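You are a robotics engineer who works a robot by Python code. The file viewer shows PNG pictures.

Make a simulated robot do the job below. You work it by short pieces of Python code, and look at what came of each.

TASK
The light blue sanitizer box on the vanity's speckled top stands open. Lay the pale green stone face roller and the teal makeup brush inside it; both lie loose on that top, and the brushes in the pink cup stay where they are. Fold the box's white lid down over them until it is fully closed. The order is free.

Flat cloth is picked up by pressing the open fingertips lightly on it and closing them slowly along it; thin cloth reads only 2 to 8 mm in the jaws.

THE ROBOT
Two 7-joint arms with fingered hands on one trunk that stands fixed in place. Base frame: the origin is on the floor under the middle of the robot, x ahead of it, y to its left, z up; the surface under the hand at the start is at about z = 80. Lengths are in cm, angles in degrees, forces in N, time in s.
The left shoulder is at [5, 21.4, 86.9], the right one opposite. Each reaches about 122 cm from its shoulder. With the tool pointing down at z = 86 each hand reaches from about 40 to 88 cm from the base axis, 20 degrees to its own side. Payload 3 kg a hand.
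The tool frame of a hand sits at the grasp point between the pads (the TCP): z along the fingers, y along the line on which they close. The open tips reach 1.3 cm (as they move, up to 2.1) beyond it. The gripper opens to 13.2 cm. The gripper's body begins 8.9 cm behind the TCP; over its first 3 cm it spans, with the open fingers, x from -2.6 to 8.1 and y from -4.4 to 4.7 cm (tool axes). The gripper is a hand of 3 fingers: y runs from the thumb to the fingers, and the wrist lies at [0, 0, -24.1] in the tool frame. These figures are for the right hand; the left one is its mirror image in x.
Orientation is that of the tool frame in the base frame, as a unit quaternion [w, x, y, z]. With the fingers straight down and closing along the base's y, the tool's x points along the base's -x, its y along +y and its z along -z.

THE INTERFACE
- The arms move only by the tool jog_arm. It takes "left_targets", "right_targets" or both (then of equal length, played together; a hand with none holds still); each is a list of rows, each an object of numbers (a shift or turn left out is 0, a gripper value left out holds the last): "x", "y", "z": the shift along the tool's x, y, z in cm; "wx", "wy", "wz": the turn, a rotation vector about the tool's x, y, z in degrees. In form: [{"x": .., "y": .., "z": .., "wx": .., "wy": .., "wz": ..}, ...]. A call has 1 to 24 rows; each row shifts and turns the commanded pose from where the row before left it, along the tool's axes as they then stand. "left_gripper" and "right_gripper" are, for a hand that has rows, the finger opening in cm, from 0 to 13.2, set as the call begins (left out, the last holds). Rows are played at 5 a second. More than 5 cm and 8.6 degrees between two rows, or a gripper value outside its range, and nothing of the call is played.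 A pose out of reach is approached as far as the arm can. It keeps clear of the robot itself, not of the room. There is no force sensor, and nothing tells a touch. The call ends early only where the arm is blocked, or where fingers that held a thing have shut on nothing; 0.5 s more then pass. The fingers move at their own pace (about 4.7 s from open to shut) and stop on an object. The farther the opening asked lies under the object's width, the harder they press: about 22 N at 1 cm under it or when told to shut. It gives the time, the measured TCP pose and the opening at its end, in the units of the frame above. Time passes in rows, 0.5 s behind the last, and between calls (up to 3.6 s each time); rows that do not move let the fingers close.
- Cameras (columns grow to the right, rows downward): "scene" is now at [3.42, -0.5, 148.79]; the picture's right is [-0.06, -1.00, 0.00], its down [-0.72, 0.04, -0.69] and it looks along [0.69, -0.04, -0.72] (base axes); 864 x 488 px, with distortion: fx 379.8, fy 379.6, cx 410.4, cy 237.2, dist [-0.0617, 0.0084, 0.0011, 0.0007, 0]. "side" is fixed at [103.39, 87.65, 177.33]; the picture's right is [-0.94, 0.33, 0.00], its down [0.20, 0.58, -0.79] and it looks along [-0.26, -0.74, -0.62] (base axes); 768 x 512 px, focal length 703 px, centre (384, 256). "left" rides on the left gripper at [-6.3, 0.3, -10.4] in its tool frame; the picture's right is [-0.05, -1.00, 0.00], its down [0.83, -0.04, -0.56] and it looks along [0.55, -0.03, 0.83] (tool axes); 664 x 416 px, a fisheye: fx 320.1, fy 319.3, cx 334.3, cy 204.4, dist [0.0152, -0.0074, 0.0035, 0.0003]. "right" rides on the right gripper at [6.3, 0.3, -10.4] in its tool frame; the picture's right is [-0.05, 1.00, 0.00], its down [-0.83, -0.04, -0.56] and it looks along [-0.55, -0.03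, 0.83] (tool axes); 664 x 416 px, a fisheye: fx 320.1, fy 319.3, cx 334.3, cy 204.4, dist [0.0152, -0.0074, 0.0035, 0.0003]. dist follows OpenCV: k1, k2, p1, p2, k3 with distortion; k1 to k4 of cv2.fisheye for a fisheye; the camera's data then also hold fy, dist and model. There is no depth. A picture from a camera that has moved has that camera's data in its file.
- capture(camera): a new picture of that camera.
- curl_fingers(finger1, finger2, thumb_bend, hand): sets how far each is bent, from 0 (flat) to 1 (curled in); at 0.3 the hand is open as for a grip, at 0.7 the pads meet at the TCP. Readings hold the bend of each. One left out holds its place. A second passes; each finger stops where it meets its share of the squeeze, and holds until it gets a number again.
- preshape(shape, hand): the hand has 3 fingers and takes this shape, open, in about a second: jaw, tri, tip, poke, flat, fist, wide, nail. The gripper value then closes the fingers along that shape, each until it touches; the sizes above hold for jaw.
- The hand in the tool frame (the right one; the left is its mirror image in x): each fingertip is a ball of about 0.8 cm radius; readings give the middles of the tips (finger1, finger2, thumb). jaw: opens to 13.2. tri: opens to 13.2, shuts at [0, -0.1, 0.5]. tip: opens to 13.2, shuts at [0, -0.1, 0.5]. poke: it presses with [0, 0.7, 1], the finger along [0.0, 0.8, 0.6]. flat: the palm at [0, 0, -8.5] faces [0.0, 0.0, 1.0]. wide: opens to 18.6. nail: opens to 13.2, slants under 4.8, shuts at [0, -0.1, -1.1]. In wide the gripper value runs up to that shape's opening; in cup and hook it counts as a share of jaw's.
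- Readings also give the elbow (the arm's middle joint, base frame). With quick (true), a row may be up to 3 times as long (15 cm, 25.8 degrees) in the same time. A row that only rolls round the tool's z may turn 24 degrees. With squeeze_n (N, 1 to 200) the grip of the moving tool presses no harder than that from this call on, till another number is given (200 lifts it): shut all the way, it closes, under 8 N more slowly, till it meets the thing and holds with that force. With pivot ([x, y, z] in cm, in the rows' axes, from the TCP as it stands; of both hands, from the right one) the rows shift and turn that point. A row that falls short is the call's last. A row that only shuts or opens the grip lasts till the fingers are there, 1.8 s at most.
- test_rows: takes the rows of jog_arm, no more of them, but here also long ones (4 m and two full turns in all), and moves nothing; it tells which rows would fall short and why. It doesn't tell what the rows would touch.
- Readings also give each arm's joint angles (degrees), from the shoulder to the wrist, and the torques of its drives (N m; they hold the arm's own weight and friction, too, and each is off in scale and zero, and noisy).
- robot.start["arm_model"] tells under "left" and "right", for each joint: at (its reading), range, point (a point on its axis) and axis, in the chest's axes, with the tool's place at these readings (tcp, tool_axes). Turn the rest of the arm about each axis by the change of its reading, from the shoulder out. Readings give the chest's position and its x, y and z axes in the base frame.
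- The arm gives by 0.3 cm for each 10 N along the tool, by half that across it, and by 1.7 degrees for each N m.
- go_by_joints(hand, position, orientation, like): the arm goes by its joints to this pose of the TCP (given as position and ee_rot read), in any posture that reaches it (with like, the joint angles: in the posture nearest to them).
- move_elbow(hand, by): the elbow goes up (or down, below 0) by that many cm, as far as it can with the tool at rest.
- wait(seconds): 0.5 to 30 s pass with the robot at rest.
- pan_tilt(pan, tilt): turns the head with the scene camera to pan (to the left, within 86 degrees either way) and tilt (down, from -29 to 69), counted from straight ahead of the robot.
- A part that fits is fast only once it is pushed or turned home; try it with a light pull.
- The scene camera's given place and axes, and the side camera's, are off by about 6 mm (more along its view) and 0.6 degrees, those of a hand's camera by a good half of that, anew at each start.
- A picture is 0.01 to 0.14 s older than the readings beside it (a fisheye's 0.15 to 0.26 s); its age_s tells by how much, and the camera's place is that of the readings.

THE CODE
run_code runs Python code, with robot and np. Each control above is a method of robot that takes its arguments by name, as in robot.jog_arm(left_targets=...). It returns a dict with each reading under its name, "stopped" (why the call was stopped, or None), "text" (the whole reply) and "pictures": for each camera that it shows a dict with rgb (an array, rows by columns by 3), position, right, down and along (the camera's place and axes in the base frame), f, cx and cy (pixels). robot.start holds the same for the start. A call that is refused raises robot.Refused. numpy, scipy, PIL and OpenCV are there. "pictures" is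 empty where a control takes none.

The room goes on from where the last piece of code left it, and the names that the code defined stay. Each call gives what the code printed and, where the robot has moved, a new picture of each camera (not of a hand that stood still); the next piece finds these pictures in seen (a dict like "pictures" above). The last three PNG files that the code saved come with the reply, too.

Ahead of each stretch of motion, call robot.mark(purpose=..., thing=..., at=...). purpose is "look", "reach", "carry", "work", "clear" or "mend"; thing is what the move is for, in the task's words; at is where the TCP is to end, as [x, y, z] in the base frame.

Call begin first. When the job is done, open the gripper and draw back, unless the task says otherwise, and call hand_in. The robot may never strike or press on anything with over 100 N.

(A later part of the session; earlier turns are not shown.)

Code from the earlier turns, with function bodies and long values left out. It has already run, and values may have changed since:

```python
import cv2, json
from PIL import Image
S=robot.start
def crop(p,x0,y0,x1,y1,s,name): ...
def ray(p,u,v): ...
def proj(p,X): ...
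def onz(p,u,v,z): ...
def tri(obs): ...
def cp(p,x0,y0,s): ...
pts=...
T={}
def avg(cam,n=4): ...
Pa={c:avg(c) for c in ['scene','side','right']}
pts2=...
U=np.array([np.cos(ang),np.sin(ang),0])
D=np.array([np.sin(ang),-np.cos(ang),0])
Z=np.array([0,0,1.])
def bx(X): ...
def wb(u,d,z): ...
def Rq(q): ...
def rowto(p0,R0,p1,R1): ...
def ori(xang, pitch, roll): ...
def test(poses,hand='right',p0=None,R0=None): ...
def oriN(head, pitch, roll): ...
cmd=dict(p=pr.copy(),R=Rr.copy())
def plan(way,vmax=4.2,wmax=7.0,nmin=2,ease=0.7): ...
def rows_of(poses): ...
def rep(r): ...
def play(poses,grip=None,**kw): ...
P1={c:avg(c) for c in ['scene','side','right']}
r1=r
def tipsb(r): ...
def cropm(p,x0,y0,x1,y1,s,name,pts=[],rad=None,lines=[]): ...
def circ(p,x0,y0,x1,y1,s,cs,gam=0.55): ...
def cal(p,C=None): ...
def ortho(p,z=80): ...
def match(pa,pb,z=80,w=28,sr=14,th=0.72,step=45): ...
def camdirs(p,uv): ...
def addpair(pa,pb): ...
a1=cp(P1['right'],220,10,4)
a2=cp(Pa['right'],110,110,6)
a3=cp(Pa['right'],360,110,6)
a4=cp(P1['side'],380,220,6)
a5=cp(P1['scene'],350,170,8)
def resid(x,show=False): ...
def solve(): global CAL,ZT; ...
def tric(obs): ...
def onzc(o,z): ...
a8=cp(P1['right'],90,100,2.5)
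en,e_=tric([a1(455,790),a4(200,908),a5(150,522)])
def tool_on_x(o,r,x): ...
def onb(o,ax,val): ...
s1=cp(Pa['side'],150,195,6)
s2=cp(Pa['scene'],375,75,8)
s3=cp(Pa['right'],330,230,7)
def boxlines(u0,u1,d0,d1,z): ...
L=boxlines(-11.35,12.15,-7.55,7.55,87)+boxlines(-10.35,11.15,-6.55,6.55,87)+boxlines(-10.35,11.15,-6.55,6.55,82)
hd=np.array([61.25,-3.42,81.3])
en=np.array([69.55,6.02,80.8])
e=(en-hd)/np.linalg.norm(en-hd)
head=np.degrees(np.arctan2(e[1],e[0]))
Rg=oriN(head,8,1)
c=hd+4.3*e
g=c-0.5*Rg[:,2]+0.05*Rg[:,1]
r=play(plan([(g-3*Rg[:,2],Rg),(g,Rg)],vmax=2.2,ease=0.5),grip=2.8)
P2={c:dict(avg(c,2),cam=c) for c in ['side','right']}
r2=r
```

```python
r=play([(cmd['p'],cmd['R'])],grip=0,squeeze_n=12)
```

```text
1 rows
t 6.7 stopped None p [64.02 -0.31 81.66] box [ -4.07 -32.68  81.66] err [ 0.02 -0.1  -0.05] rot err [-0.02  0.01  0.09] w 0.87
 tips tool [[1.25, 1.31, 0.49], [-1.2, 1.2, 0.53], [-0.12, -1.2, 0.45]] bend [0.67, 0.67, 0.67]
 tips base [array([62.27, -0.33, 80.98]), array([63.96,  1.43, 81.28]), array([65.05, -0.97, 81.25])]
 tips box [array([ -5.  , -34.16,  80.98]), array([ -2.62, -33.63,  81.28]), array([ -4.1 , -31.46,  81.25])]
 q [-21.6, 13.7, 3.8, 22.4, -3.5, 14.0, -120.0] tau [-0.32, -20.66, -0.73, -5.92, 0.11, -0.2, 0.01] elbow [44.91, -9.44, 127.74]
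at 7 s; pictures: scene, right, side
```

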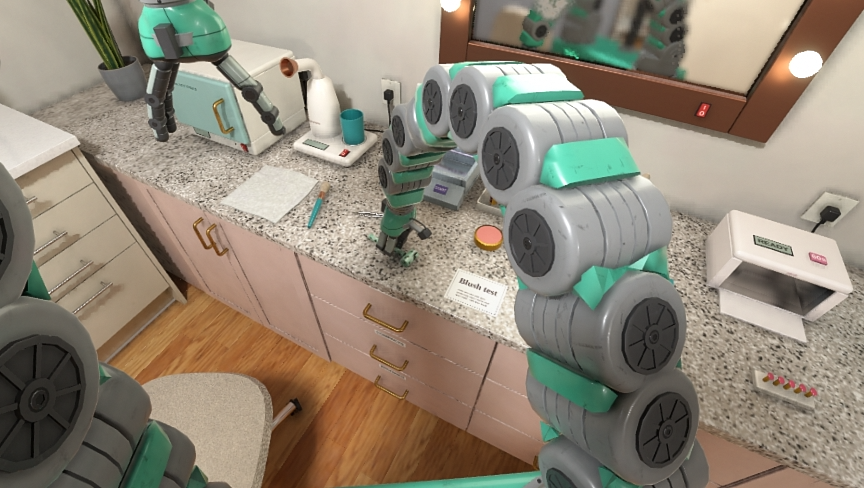

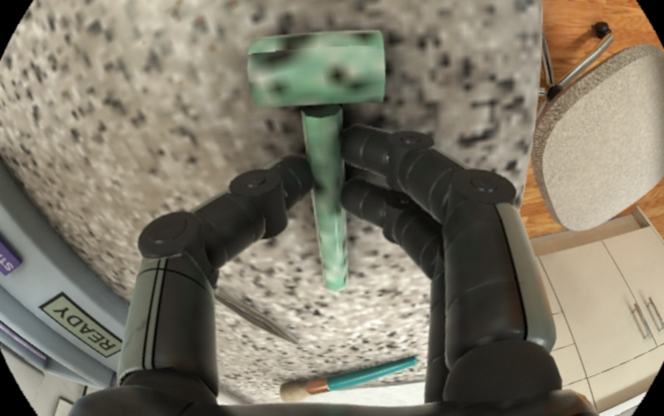

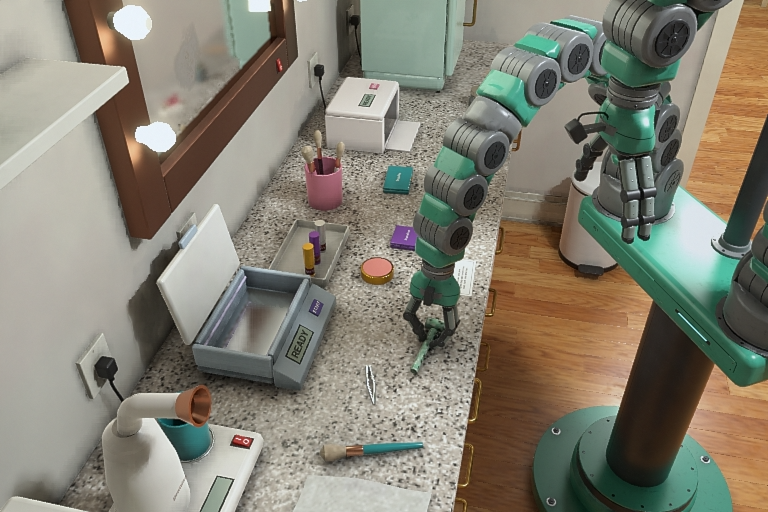

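```python
def hand_spheres(w):
    I=lambda a,b,c:np.array([np.interp(w,[0.9,3.33,13.2],[a[i],b[i],c[i]]) for i in range(2)])
    f=[(np.array([.8+w/2,.52]),.8),(I((2.9,-1.2),(3.7,-1.5),(6.7,-2.1)),.92),(I((4.25,-4.2),(4.65,-4.5),(5.7,-5.2)),1.05),(np.array([2.6,-9]),1.15)]
    t=[(np.array([-.9-w/2,.45]),.85),(I((-2.6,-1.4),(-3.4,-1.7),(-6.7,-2.0)),1.0),(I((-4.8,-4.2),(-5.1,-4.4),(-5.4,-5.2)),1.15),(np.array([-2.5,-9]),1.2)]
    out=[]
    for x,ch,nm in((1.2,f,'f1'),(-1.2,f,'f2'),(0,t,'th')):
        for i in range(3):
            for s in np.linspace(0,1,5):
                yz=ch[i][0]*(1-s)+ch[i+1][0]*s;out.append(([x,*yz],ch[i][1]*(1-s)+ch[i+1][1]*s,nm+'%.1f'%(i+s)))
    for y in(-2,0,2): out.append(([0,y,-11.3],2.8,'body'))
    out.append(([7,.3,-11],2.0,'cam'))
    for z in(-15,-19,-24): out.append(([0,0,z],4.8,'wrist'))
    return out
def sdbox(P,lo,hi):
    q=np.maximum(np.array(lo)-P,P-np.array(hi));return np.linalg.norm(np.maximum(q,0),axis=-1)+np.minimum(q.max(-1),0)
HG=np.array([7.55,87.2])
def lidloc(P,a):
    a=np.radians(a);v=P[...,1:]-HG
    return np.stack([P[...,0],v@np.array([-np.cos(a),np.sin(a)]),v@np.array([np.sin(a),np.cos(a)])],-1)
def clear(p,R,sp,lid=102):
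    P=np.array([bx(p+R@np.array(s[0])) for s in sp]);rad=np.array([s[1] for s in sp])
    ob={'front':sdbox(P,[-11.3,-7.55,80],[12.1,-6.5,87]),'back':sdbox(P,[-11.3,6.5,80],[12.1,7.55,87]),'right':sdbox(P,[-11.3,-7.5,80],[-10.2,7.5,87]),'left':sdbox(P,[11.1,-7.5,80],[12.1,7.5,87]),'floor':sdbox(P,[-11,-7,80],[12,7,82.2]),'tube':sdbox(P,[-10,5.9,84.7],[11,6.5,85.3]),'lid':sdbox(lidloc(P,lid),[-11.5,0,0],[12.3,15.1,1.2])}
    return {k:(round(float((v-rad).min()),2),sp[(v-rad).argmin()][2]) for k,v in ob.items()}
pg,RG=cmd['p'].copy(),cmd['R'].copy()
side=np.cross(Z,e);side/=np.linalg.norm(side);up=np.cross(e,side)
roller=[(RG.T@(hd+e*s-pg),.65,'handle%d'%s) for s in np.linspace(1,12.3,8)]
roller+=[(RG.T@(hd+sg*2.25*side+1.2*(np.cos(a)*e+np.sin(a)*up)-pg),0,'head') for sg in(-1,1) for a in np.linspace(0,6.28,13)]
for hdg,pit,rol,u,d,z in [(50,8,18,-3.0,2.7,84.3),(50,8,21,-3.0,2.7,84.4),(50,10,18,-3.0,2.7,84.45)]:
    Rp=oriN(hdg,pit,rol);pp=wb(u,d,z)
    print(clear(pp,Rp,roller));print(clear(pp,Rp,hand_spheres(2.4)))
    print(test([(wb(u,d-1.5,91),oriN(hdg,pit,rol+3)),(pp,Rp)],p0=pg,R0=RG)[0])
```

```text
{'front': (6.23, 'head'), 'back': (1.63, 'handle12'), 'right': (1.49, 'head'), 'left': (5.53, 'handle12'), 'floor': (-0.08, 'head'), 'tube': (1.35, 'head'), 'lid': (3.76, 'head')}
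{'front': (2.38, 'f12.0'), 'back': (0.26, 'th1.2'), 'right': (4.64, 'cam'), 'left': (11.63, 'f22.0'), 'floor': (0.03, 'f10.0'), 'tube': (0.08, 'th0.5'), 'lid': (0.94, 'th2.0')}
None
{'front': (6.23, 'head'), 'back': (1.58, 'handle12'), 'right': (1.49, 'head'), 'left': (5.53, 'handle12'), 'floor': (-0.07, 'head'), 'tube': (1.28, 'head'), 'lid': (3.73, 'head')}
{'front': (2.25, 'f12.0'), 'back': (0.52, 'th1.2'), 'right': (4.55, 'cam'), 'left': (11.61, 'f22.0'), 'floor': (0.05, 'f10.0'), 'tube': (0.17, 'th0.2'), 'lid': (1.29, 'th2.0')}
None
{'front': (6.27, 'head'), 'back': (1.69, 'head'), 'right': (1.5, 'head'), 'left': (5.49, 'handle12'), 'floor': (-0.07, 'head'), 'tube': (1.3, 'handle12'), 'lid': (3.71, 'head')}
{'front': (2.37, 'f12.0'), 'back': (0.33, 'th1.2'), 'right': (4.5, 'cam'), 'left': (11.69, 'f21.0'), 'floor': (0.15, 'f10.0'), 'tube': (0.12, 'th0.2'), 'lid': (0.98, 'th2.0')}
None
at 7 s; pictures: scene, side
```

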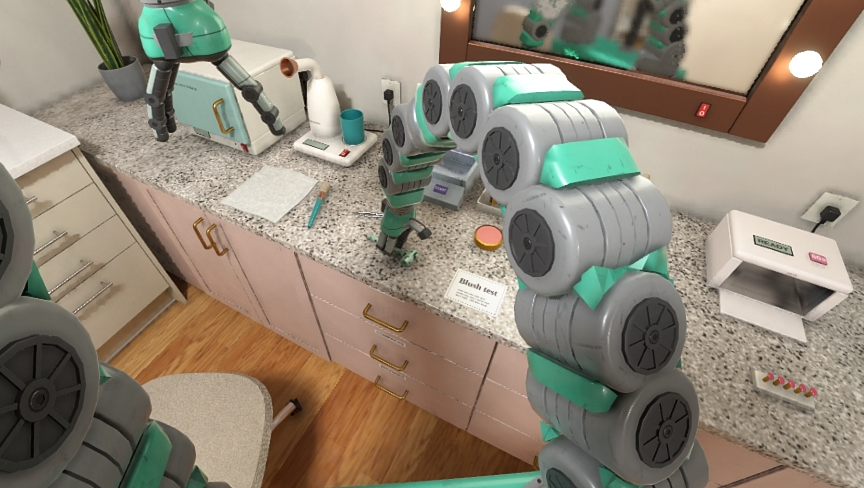

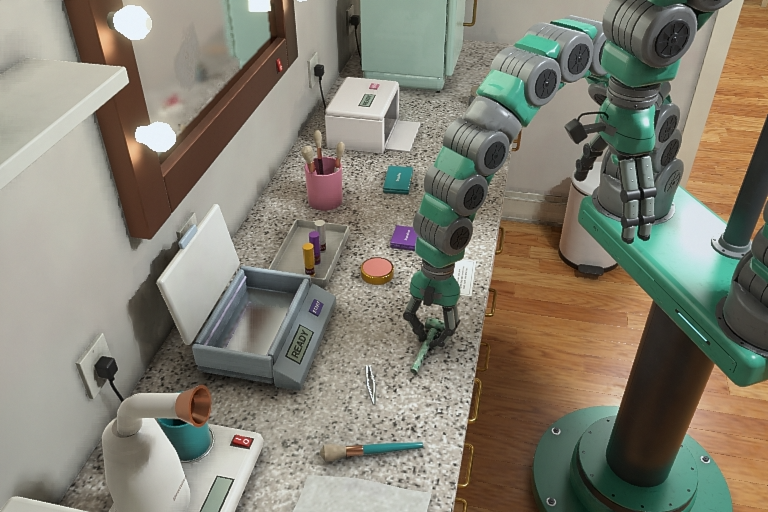

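```python
Rp=oriN(50,8,18);pp=wb(-3,2.3,84.4)
robot.mark(purpose='carry',thing='pale green stone face roller',at=pp.tolist())
b0=bx(pg)
way=[(pg+[0,0,3],RG),(wb(-3.9,-28,89.5),oriN(49,8,4)),(wb(-3.5,-14,92.5),oriN(49.5,8,12)),(wb(-3.1,-3,92),oriN(50,8,18)),(wb(-3,0.8,89.8),oriN(50,8,19))]
poses=[(pg+[0,0,0.6],RG)]+plan(way,vmax=3.0,ease=0.75)
for p_,R_ in poses[-7:]:print(bx(p_),min((v[0],k,v[1]) for k,v in clear(p_,R_,roller+hand_spheres(1)).items()))
r=play(poses)
P3={c:dict(avg(c,2),cam=c) for c in ['side','right']};r3=r
L=boxlines(-11.3,12.1,-7.55,7.55,87)+boxlines(-10.2,11.1,-6.5,6.5,87)+boxlines(-10.2,11.1,-6.5,6.5,82.2)
cropm(cal(P3['side']),150,180,360,400,5,'a.png',tipsb(r),.8)
cropm(cal(P3['right']),0,0,664,416,2,'b.png',tipsb(r),.8,lines=L)
```

```text
[ -3.51 -14.22  92.5 ] (6.29, 'front', 'handle12')
[ -3.41 -11.38  92.47] (4.51, 'front', 'handle12')
[-3.3  -8.55 92.39] (3.88, 'front', 'handle12')
[-3.19 -5.71 92.23] (3.11, 'front', 'head')
[-3.1  -2.88 91.99] (3.12, 'front', 'head')
[-3.03 -0.38 90.71] (3.06, 'right', 'head')
[-3.   0.8 89.8] (2.54, 'right', 'head')
16 rows
t 10.5 stopped None p [ 92.92 -16.99  89.92] box [-3.25  0.68 89.92] err [-0.23 -0.15  0.12] rot err [ 0.03  0.38 -0.14] w 0.84
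 tips tool [[1.24, 1.29, 0.59], [-1.2, 1.2, 0.53], [-0.12, -1.2, 0.45]] bend [0.67, 0.67, 0.67]
 tips base [array([ 91.43, -17.25,  88.79]), array([ 92.95, -15.37,  89.18]), array([ 94.01, -17.67,  89.9 ])]
 tips box [array([-4.25, -0.45, 88.79]), array([-1.86, -0.14, 89.18]), array([-3.26,  1.97, 89.9 ])]
 q [-11.1, 26.0, 3.4, -0.2, -9.0, 27.9, -137.7] tau [-0.04, -23.35, 0.41, -16.1, -0.15, 0.38, 0.0] elbow [58.14, -14.82, 116.43]
at 10 s; pictures: scene, right, side, a.png, b.png
```

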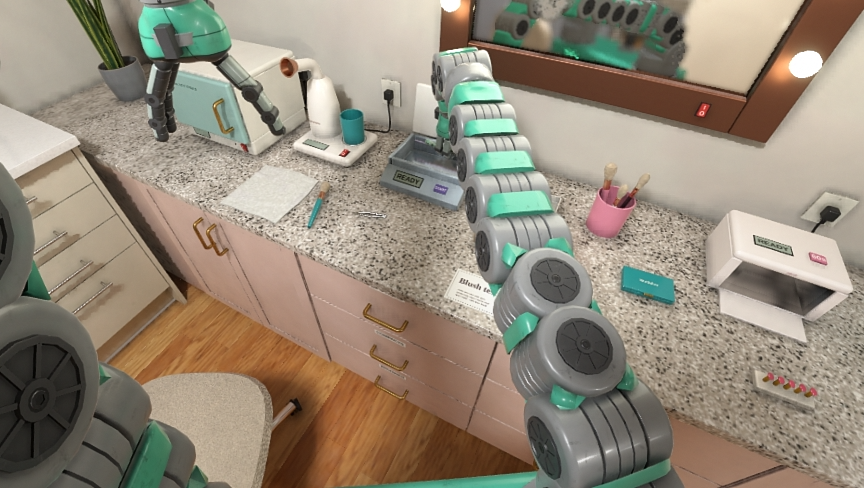

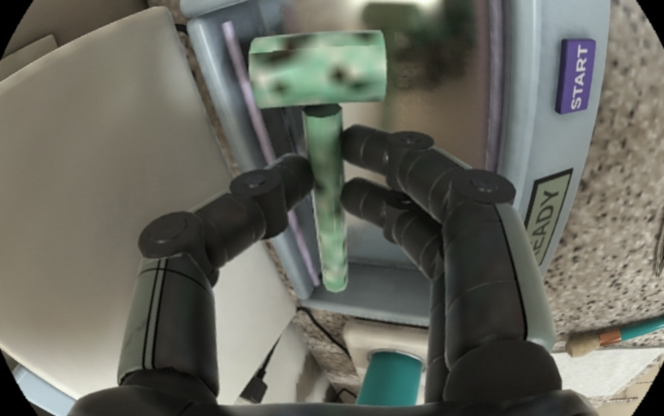

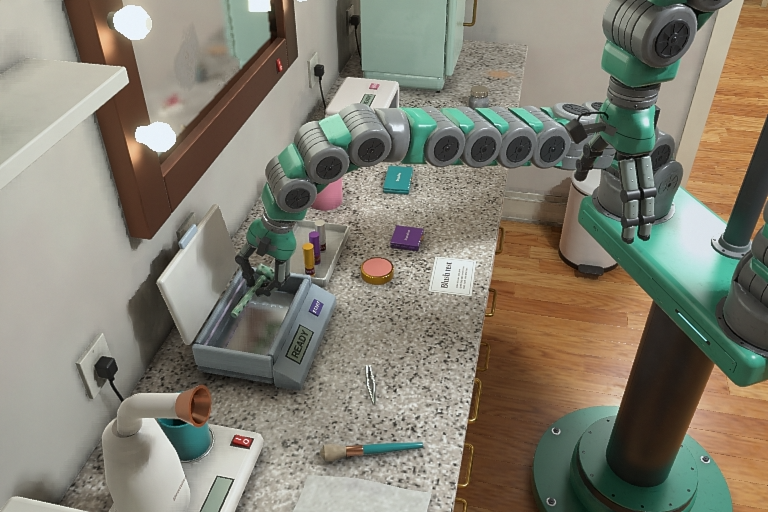

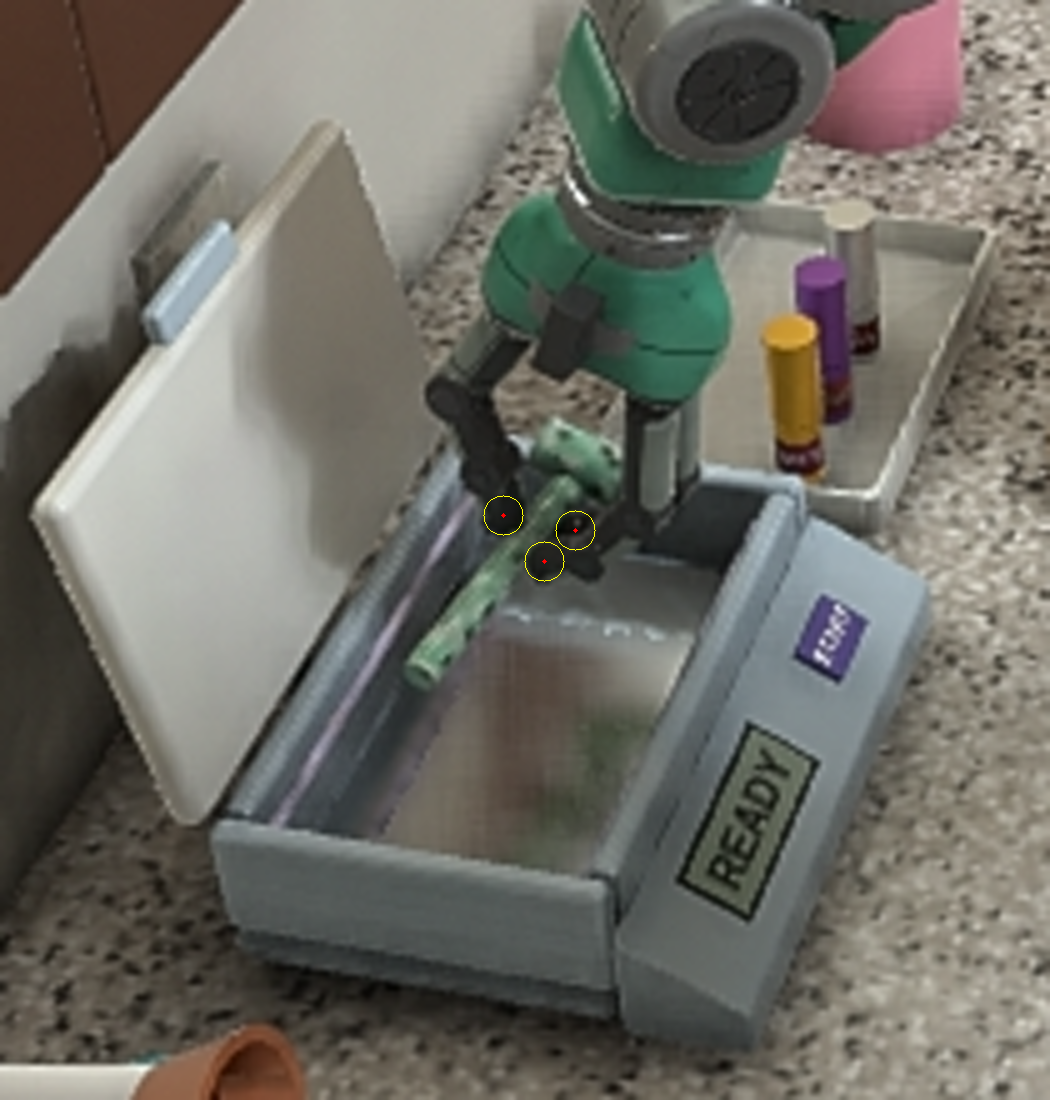

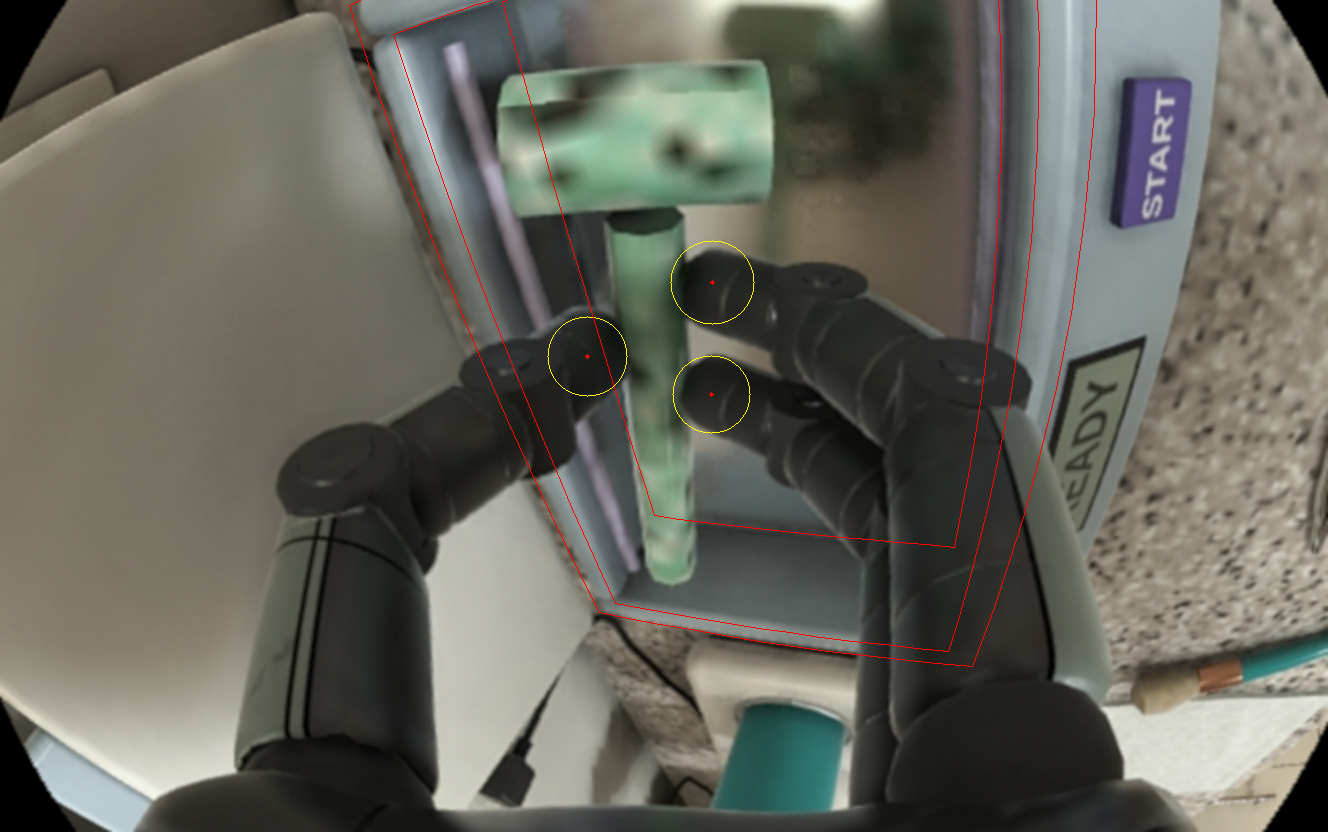

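```python
pp=wb(-2.9,2.4,84.3)
robot.mark(purpose='carry',thing='pale green stone face roller',at=pp.tolist())
r=play(plan([(wb(-2.95,1.9,86.5),oriN(50,8,18.3)),(pp,Rp)],vmax=1.5,ease=0.5))
P4={c:dict(avg(c,2),cam=c) for c in ['side','right']};r4=r
cropm(cal(P4['side']),170,220,345,400,5,'a.png')
cropm(cal(P4['right']),0,0,664,416,2,'b.png',tipsb(r),.8,lines=L)
```

```text
6 rows
t 12.1 stopped None p [ 94.51 -17.74  84.27] box [-3.06  2.43 84.27] err [-0.06 -0.15 -0.03] rot err [-0.06  0.04  0.06] w 0.84
 tips tool [[1.24, 1.29, 0.59], [-1.2, 1.2, 0.53], [-0.12, -1.2, 0.45]] bend [0.67, 0.67, 0.67]
 tips base [array([ 93.01, -17.98,  83.15]), array([ 94.53, -16.11,  83.56]), array([ 95.6 , -18.42,  84.23])]
 tips box [array([-4.05,  1.28, 83.15]), array([-1.66,  1.6 , 83.56]), array([-3.08,  3.72, 84.23])]
 q [-7.2, 29.6, 1.5, -3.8, -6.6, 29.2, -137.8] tau [-0.77, -26.38, 0.09, -9.27, -0.09, -0.27, 0.01] elbow [60.08, -16.31, 109.98]
at 12 s; pictures: scene, right, side, a.png, b.png
```

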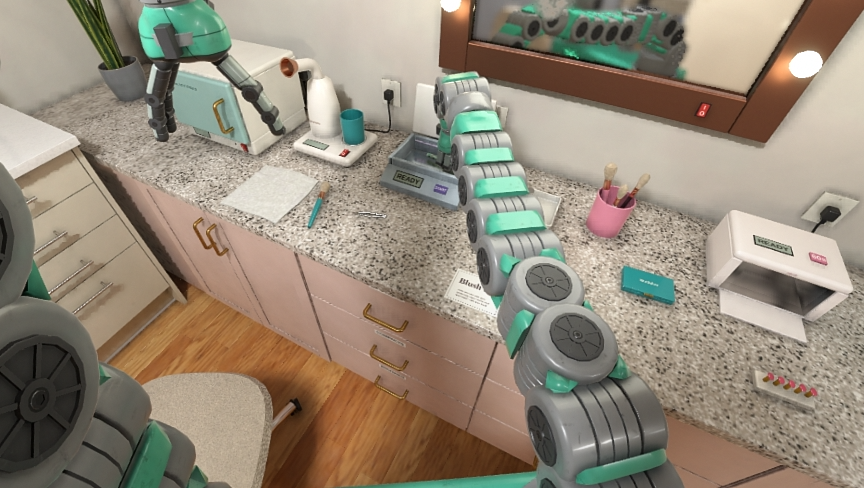

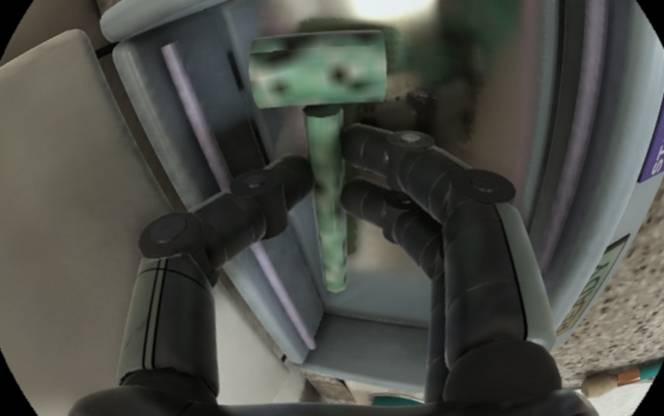

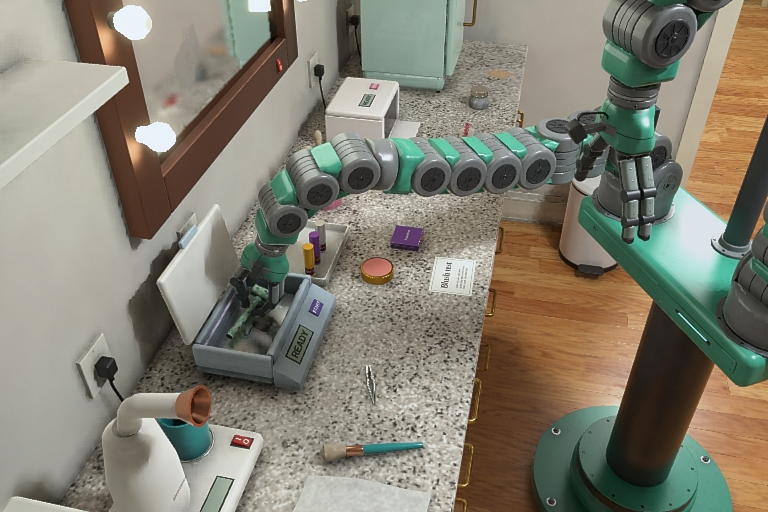

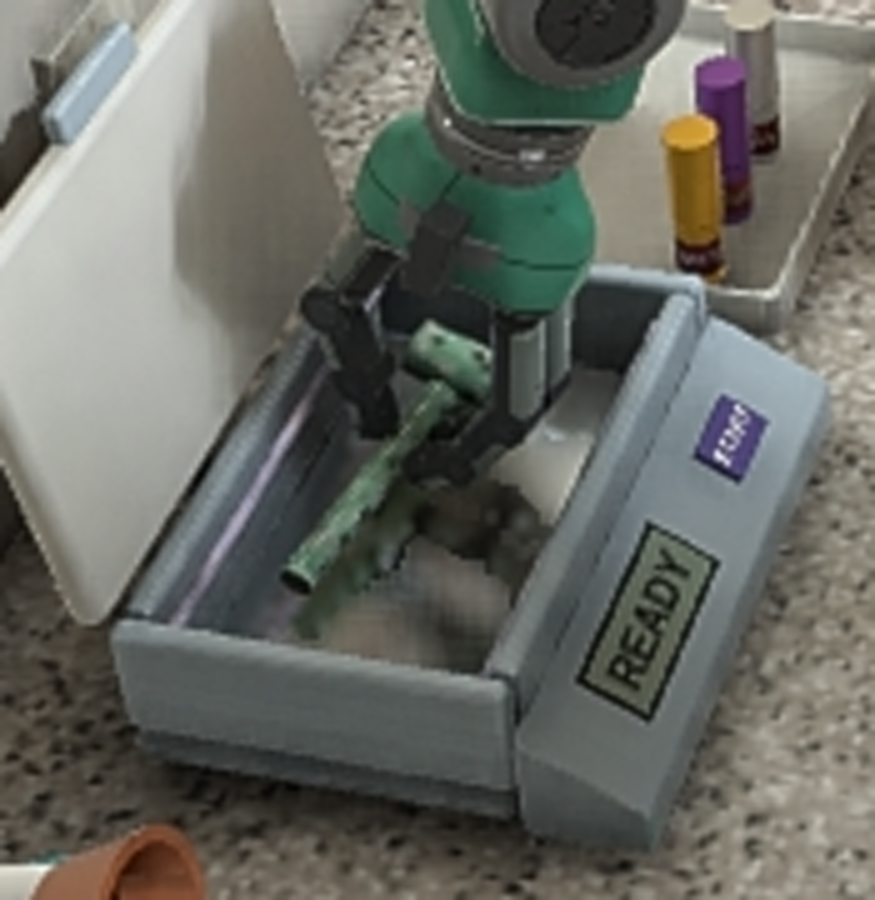

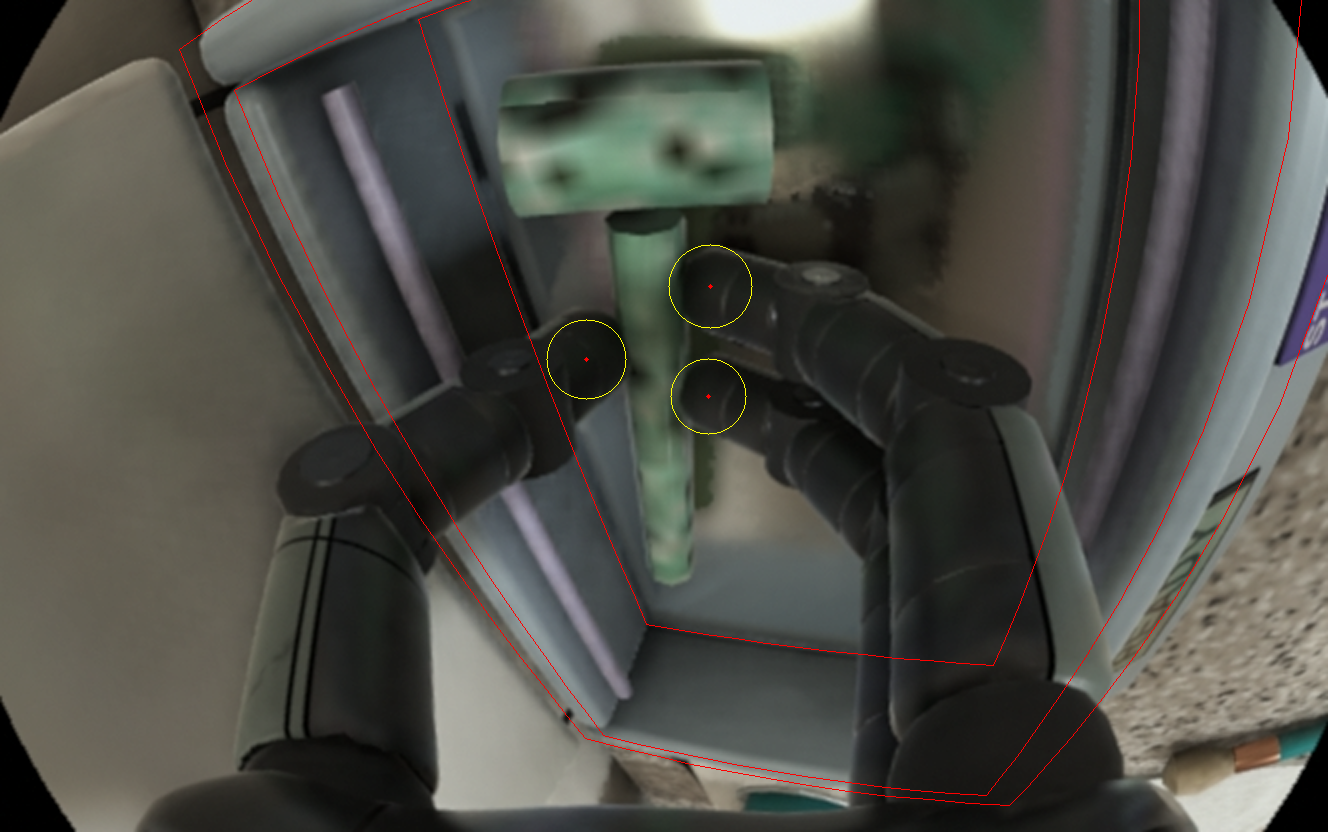

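```python
robot.mark(purpose='clear',thing='pale green stone face roller',at=wb(-3,0,91).tolist())
r=play([(cmd['p'],cmd['R'])],grip=2.4)
P5={c:dict(avg(c,2),cam=c) for c in ['side','right']};r5=r
cropm(cal(P5['side']),170,220,345,400,5,'a.png')
cropm(cal(P5['right']),0,0,664,416,2,'b.png',tipsb(r),.8,lines=L)
crop(Pa['side'],310,430,435,475,9,'c.png')
```

```text
1 rows
t 13.2 stopped None p [ 94.51 -17.71  84.27] box [-3.04  2.41 84.27] err [-0.06 -0.12 -0.03] rot err [-0.06  0.04  0.06] w 2.17
 tips tool [[1.16, 1.89, 0.6], [-1.16, 1.95, 0.5], [0.09, -2.0, 0.41]] bend [0.63, 0.63, 0.64]
 tips base [array([ 92.63, -17.52,  82.97]), array([ 93.95, -15.65,  83.35]), array([ 96.04, -19.04,  84.49])]
 tips box [array([-3.86,  0.71, 82.97]), array([-1.57,  0.87, 83.35]), array([-3.37,  4.42, 84.49])]
 q [-7.2, 29.6, 1.6, -3.7, -6.6, 29.2, -137.8] tau [-0.4, -26.24, 0.03, -6.99, -0.12, -0.32, -0.01] elbow [60.21, -16.42, 109.96]
at 13 s; pictures: scene, right, side, a.png, b.png, c.png
```

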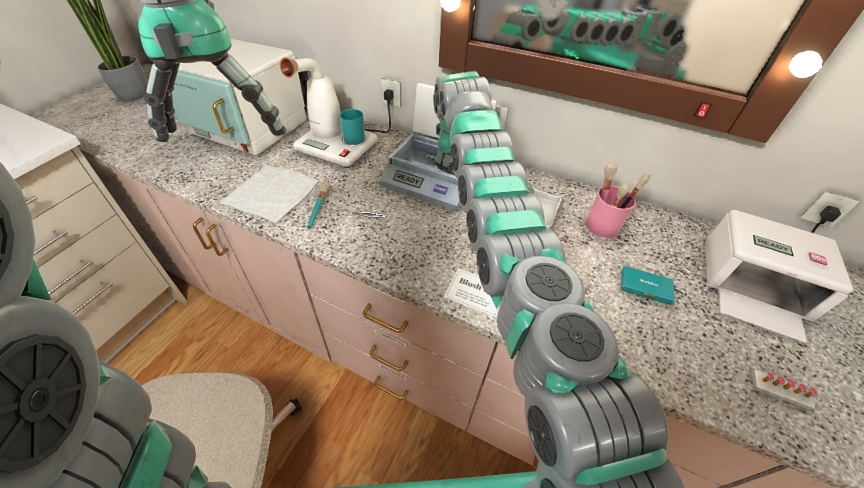

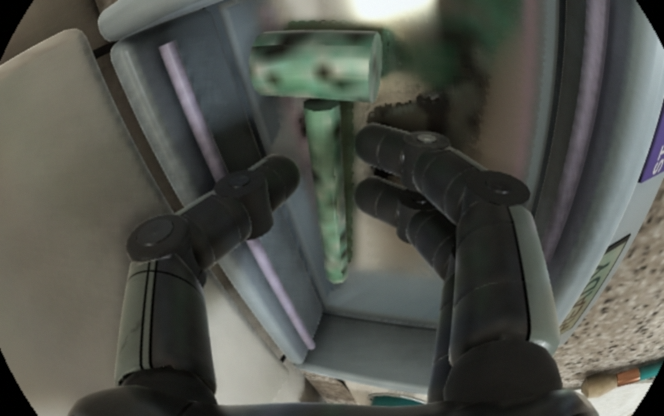

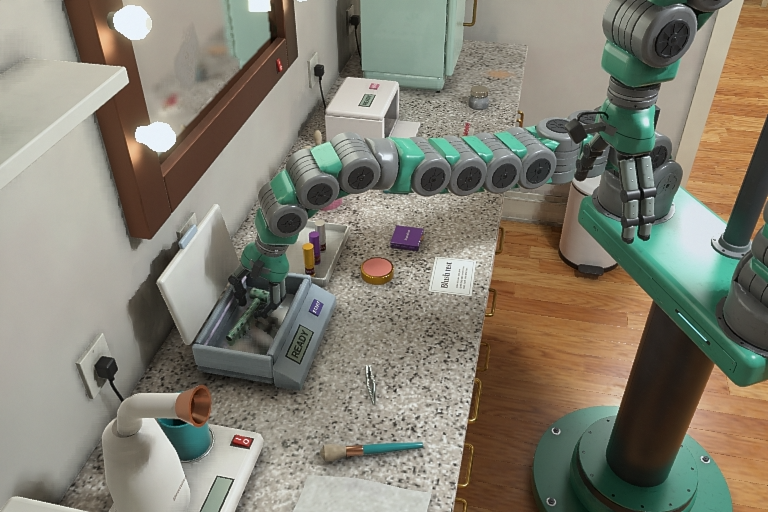

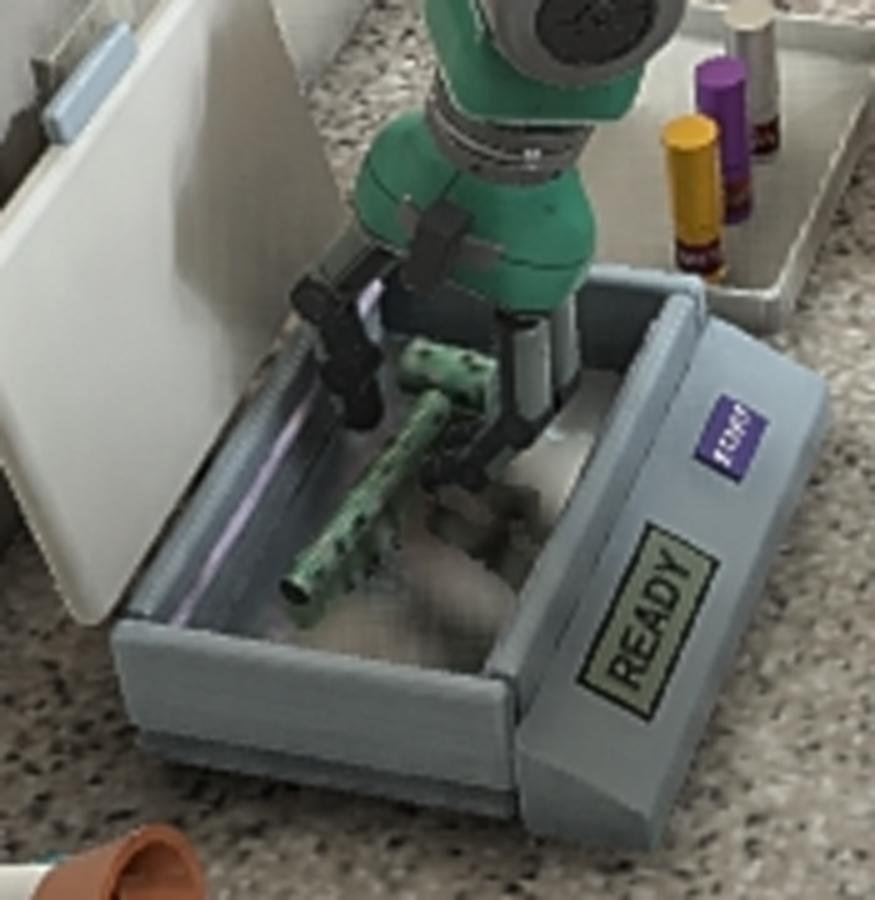

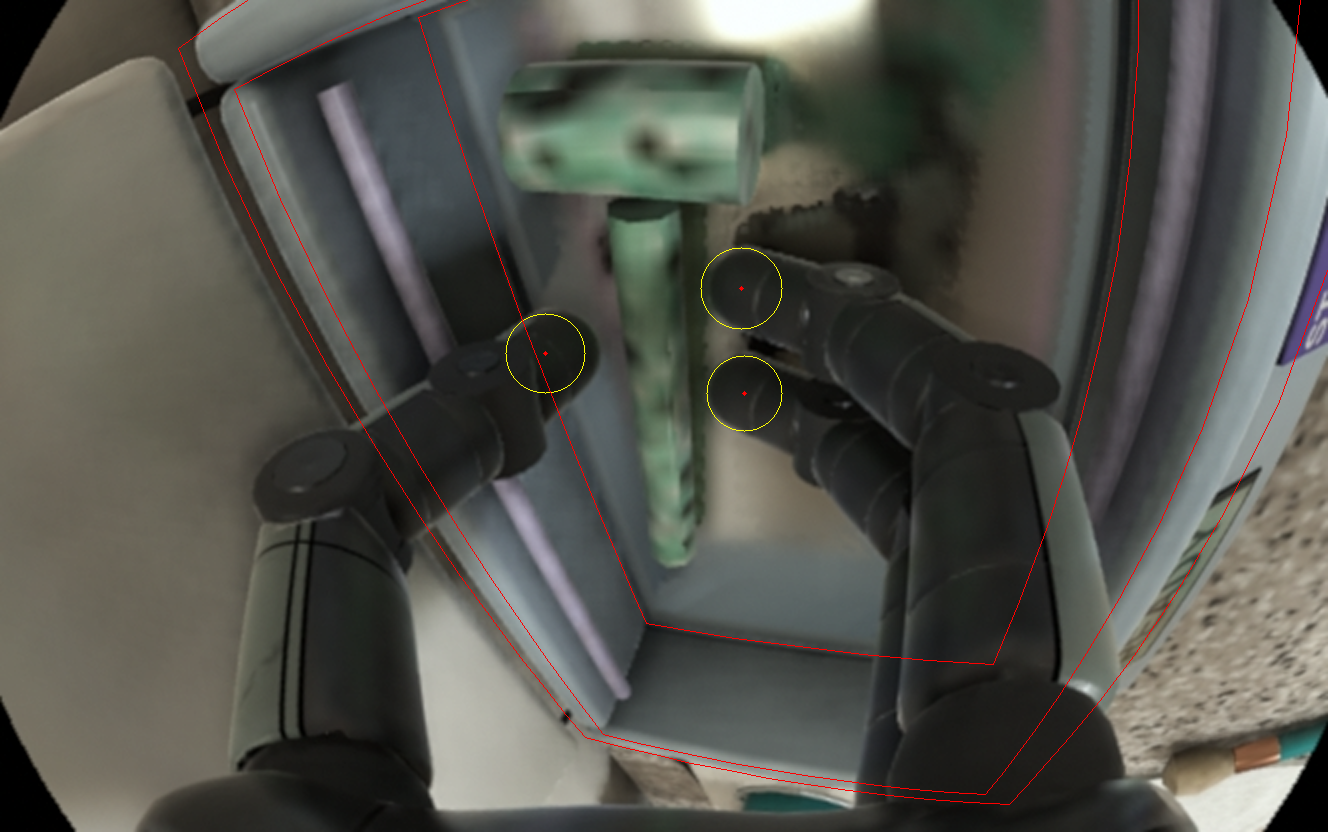

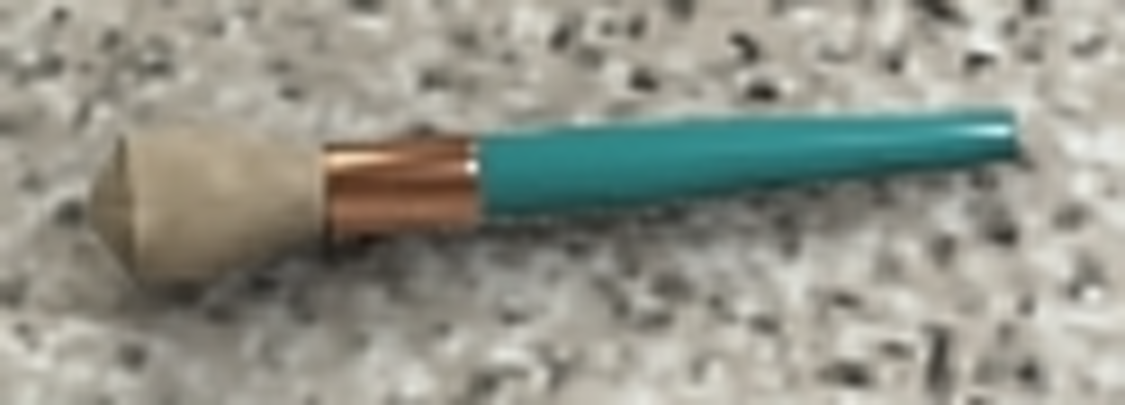

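```python
b1=cp(P5['side'],170,220,5);b2=cp(P5['right'],0,0,2)
rh,e1=tric([b1(452,375),b2(632,130)]);re_,e2=tric([b1(294,590),b2(674,555)]);print(bx(rh),e1,bx(re_),e2)
b3=cp(Pa['side'],310,430,9)
bE=onzc(b3(1017,133),80.62);bF=onzc(b3(480,178),81.27);bT=onzc(b3(85,205),81.7);print(bE,bF,bT)
eb=(bT-bE)/np.linalg.norm(bT-bE);hb=np.degrees(np.arctan2(eb[1],eb[0]));print(hb,np.linalg.norm(bT-bE))
def brush_grasp(pit,rol):
    R=oriN(hb,pit,rol);c=bE+8.6*eb;g=c-.5*R[:,2]+.05*R[:,1]
    g[2]+=80.12+0.87-(g+R@[1.2,2.4,.52])[2];return g,R
for pit,rol in [(10,0),(12,0),(14,0),(12,3),(14,2)]:
    gb,Rb=brush_grasp(pit,rol)
    print(pit,rol,gb,test([(wb(-3,0,91),oriN(50,8,18)),(gb-8*Rb[:,2],oriN(hb,pit+3,rol)),(gb,Rb)],p0=cmd['p'],R0=cmd['R'])[0])
gb,Rb=brush_grasp(14,0)
def brush_sp(g,R): return [(R.T@(bE+eb*s-g),rr,'brush%d'%s) for s,rr in [(0.3,.48),(3,.65),(6,.8),(9,.8),(12,.85),(15.9,1.4)]]
def dist_roller(p,R,sp):
    ax=(re_-rh);sd=np.cross(Z,ax);sd/=np.linalg.norm(sd)
    Q=[(rh+ax*t,.65) for t in np.linspace(0,1,25)]+[(rh+sd*t,1.2) for t in np.linspace(-1.4,1.4,5)]
    return min((round(float(np.linalg.norm(p+R@np.array(s[0])-q)-s[1]-rq),2),s[2]) for s in sp for q,rq in Q)
for hdg,pit,rol,u,d,z in [(52,14,6,0,-.2,84.0),(52,14,9,0,-.2,84.1),(52,14,12,0,-.2,84.2)]:
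    Rp=oriN(hdg,pit,rol);pp=wb(u,d,z)
    print(clear(pp,Rp,brush_sp(gb,Rb)));print(clear(pp,Rp,hand_spheres(2.4)));print(dist_roller(pp,Rp,brush_sp(gb,Rb)),dist_roller(pp,Rp,hand_spheres(2.4)))
    print(test([(wb(u,d-1,91),oriN(hdg,pit,rol+5)),(pp,Rp)],p0=cmd['p'],R0=cmd['R'])[0])
```

```text
[-7.23  2.12 83.35] [0.1, 0.1] [ 5.18  3.97 82.91] [0.05, 0.05]
[73.71 21.57 80.62] [83.51 19.72 81.27] [90.51 18.24 81.7 ]
-11.21341593769978 17.16024511894313
10 0 [82.05 19.96 81.71] row 2, 3 (row 2: the arm can't take that pose from this posture; short by 9.7 cm and 16.0 degrees; no clear posture reaches the last pose from here; it does with the tool turned by [14.0, -3.0, 3.0] degrees about the base axes)
12 0 [82.04 19.97 81.75] row 2, 3 (row 2: the arm can't take that pose from this posture; short by 4.8 cm and 8.0 degrees; no clear posture reaches the last pose from here; it does with the tool turned by [14.0, -3.0, 3.0] degrees about the base axes)
14 0 [82.02 19.97 81.78] row 2, 3 (row 2: the arm can't take that pose from this posture; short by 0.5 cm and 1.0 degrees; no clear posture reaches the last pose from here; it does with the tool turned by [14.0, -3.0, 4.0] degrees about the base axes)
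12 3 [82.04 19.99 81.87] row 2, 3 (row 2: the arm can't take that pose from this posture; short by 9.8 cm and 16.0 degrees; no clear posture reaches the last pose from here; it does with the tool turned by [14.0, -3.0, 3.0] degrees about the base axes)
14 2 [82.02 19.99 81.87] row 2, 3 (row 2: the arm can't take that pose from this posture; short by 3.8 cm and 6.0 degrees; no clear posture reaches the last pose from here; it does with the tool turned by [14.0, -3.0, 4.0] degrees about the base axes)
{'front': (5.05, 'brush0'), 'back': (4.38, 'brush15'), 'right': (1.59, 'brush0'), 'left': (2.35, 'brush15'), 'floor': (0.18, 'brush3'), 'tube': (3.85, 'brush15'), 'lid': (6.21, 'brush15')}
{'front': (0.23, 'f12.0'), 'back': (1.73, 'th2.0'), 'right': (3.98, 'cam'), 'left': (8.79, 'f20.0'), 'floor': (0.0, 'f10.0'), 'tube': (2.1, 'th1.2'), 'lid': (2.47, 'th2.0')}
(0.28, 'brush3') (-0.08, 'th0.0')
row 1, 2 (row 1: the arm can't take that pose from this posture; short by 3.1 cm and 4.0 degrees; no clear posture reaches the last pose from here; it does with the tool turned by [-9.0, -12.0, -4.0] degrees about the base axes)
{'front': (5.11, 'brush0'), 'back': (4.37, 'brush15'), 'right': (1.59, 'brush0'), 'left': (2.35, 'brush15'), 'floor': (0.29, 'brush3'), 'tube': (3.83, 'brush15'), 'lid': (6.16, 'brush15')}
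{'front': (0.01, 'f12.0'), 'back': (2.08, 'th1.8'), 'right': (4.01, 'cam'), 'left': (8.8, 'f20.0'), 'floor': (0.0, 'f10.0'), 'tube': (2.34, 'th1.2'), 'lid': (2.78, 'th2.0')}
(0.23, 'brush3') (0.02, 'th0.0')
row 2 (row 2: the arm can't take that pose from this posture; short by 2.3 cm and 2.0 degrees; no clear posture reaches the last pose from here; it does with the tool turned by [-9.0, -12.0, -4.0] degrees about the base axes)
{'front': (5.17, 'brush0'), 'back': (4.37, 'brush15'), 'right': (1.58, 'brush0'), 'left': (2.35, 'brush15'), 'floor': (0.41, 'brush3'), 'tube': (3.81, 'brush15'), 'lid': (6.11, 'brush15')}
{'front': (-0.18, 'f12.0'), 'back': (2.41, 'th1.8'), 'right': (4.01, 'cam'), 'left': (8.8, 'f20.0'), 'floor': (0.01, 'f10.0'), 'tube': (2.59, 'th1.2'), 'lid': (3.1, 'th2.0')}
(0.19, 'brush3') (0.15, 'th0.0')
None
at 13 s; pictures: scene, side
```

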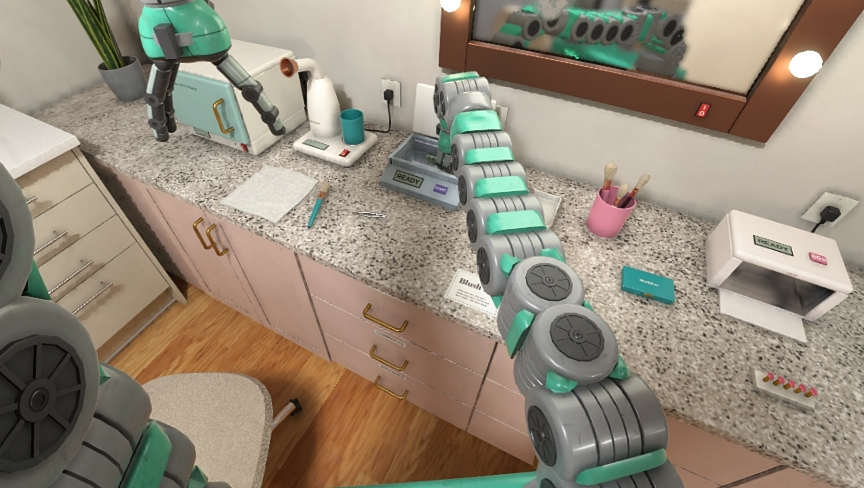

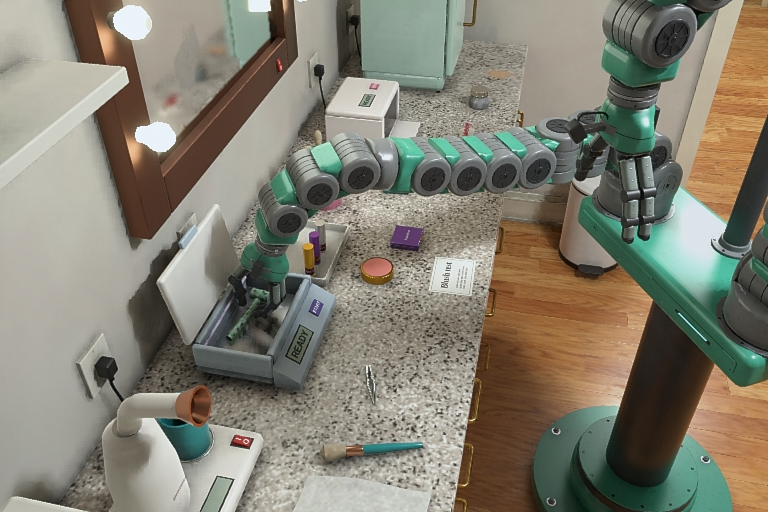

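```python
def overlay(p,x0,y0,x1,y1,s,name,r,only=('0.0','1.0','2.0')):
    p=cal(p);im=cv2.resize(p['rgb'][y0:y1,x0:x1],None,fx=s,fy=s,interpolation=cv2.INTER_CUBIC);im=(255*(im/255.)**.6).astype(np.uint8).copy()
    pp_=np.array(r['right_position']);R=Rq(r['right_ee_rot'])
    for c_,rad,n in hand_spheres(r['right_width']):
        if n[2:] in only:
            X=pp_+R@np.array(c_);cv2.circle(im,tuple(int(v) for v in (proj(p,X)[0]-[x0,y0]+.5)*s),int(rad*p['f']*s/((X-p['position'])@p['along'])),(255,255,0),1)
    Image.fromarray(im).save(name)
overlay(P5['side'],215,250,305,335,10,'a.png',r5)
overlay(P2['side'],390,280,475,365,10,'b.png',r2)
def reachm(p,R):
    w=p-24.1*R[:,2];return np.hypot(w[0]-5,w[1]+21.4)+0.3*(w[2]-107)
print('fail',reachm(wb(0,-.2,84.1),oriN(52,14,9)),reachm(wb(0,-1.2,91),oriN(52,14,11)),reachm(*brush_grasp(14,0)),'ok',reachm(wb(0,-.2,84.2),oriN(52,14,12)),reachm(wb(0,-1.2,91),oriN(52,14,14)),reachm(cmd['p'],cmd['R']),reachm(wb(0,0,83),oriN(58.6,8,15)),reachm(wb(0,0,83),oriN(58.6,16,10)))
from scipy.optimize import minimize
lim=reachm(wb(0,-.2,84.2),oriN(52,14,12))
HS=hand_spheres(2.0)
for gp,gr in [(14,-4),(17,-3),(20,-3)]:
    gb,Rb=brush_grasp(gp,gr);BS=brush_sp(gb,Rb)
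    def ev(x):
        R=oriN(*x[:3]);p=wb(*x[3:6]);c1=clear(p,R,HS);c2=clear(p,R,BS)
        return dict(front=c1['front'][0],th=dist_roller(p,R,HS[30:36])[0],br=dist_roller(p,R,BS)[0],fl=min(c1['floor'][0],c2['floor'][0]),lr=min(c2['left'][0],c2['right'][0]),drop=(p+R@Rb.T@(bE+8.6*eb-gb))[2]-83.25,reach=lim-reachm(p,R))
    for x in [(50,gp+2,24-gp,.8,-.1,84.4),(50,gp+4,22.5-gp,.8,-.1,84.5),(52,gp+4,22.5-gp,1,-.2,84.4)]:
        print(gp,x,{k:round(float(v),2) for k,v in ev(x).items()})
```

```text
fail 82.61770460967932 83.23411791521899 82.45991847947586 ok 81.68568829407437 82.27698363097036 81.98142883845294 82.10635419845308 81.8765861265517
14 (50, 16, 10, 0.8, -0.1, 84.4) {'front': 0.1, 'th': 0.39, 'br': 0.1, 'fl': 0.27, 'lr': 1.58, 'drop': 0.72, 'reach': -0.59}
14 (50, 18, 8.5, 0.8, -0.1, 84.5) {'front': 0.23, 'th': 0.43, 'br': 0.1, 'fl': 0.31, 'lr': 1.59, 'drop': 0.82, 'reach': -0.48}
14 (52, 18, 8.5, 1, -0.2, 84.4) {'front': 0.15, 'th': 0.47, 'br': -0.06, 'fl': 0.21, 'lr': 1.35, 'drop': 0.72, 'reach': -0.6}
17 (50, 19, 7, 0.8, -0.1, 84.4) {'front': 0.29, 'th': 0.34, 'br': 0.15, 'fl': 0.3, 'lr': 1.55, 'drop': 0.62, 'reach': -0.61}
17 (50, 21, 5.5, 0.8, -0.1, 84.5) {'front': 0.41, 'th': 0.38, 'br': 0.19, 'fl': 0.2, 'lr': 1.56, 'drop': 0.72, 'reach': -0.5}
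17 (52, 21, 5.5, 1, -0.2, 84.4) {'front': 0.34, 'th': 0.43, 'br': 0.04, 'fl': 0.1, 'lr': 1.33, 'drop': 0.62, 'reach': -0.67}
20 (50, 22, 4, 0.8, -0.1, 84.4) {'front': 0.47, 'th': 0.29, 'br': 0.22, 'fl': 0.33, 'lr': 1.53, 'drop': 0.56, 'reach': -0.62}
20 (50, 24, 2.5, 0.8, -0.1, 84.5) {'front': 0.59, 'th': 0.33, 'br': 0.27, 'fl': 0.14, 'lr': 1.54, 'drop': 0.67, 'reach': -0.5}
20 (52, 24, 2.5, 1, -0.2, 84.4) {'front': 0.53, 'th': 0.4, 'br': 0.13, 'fl': 0.04, 'lr': 1.3, 'drop': 0.57, 'reach': -0.73}
at 13 s; pictures: a.png, b.png
```

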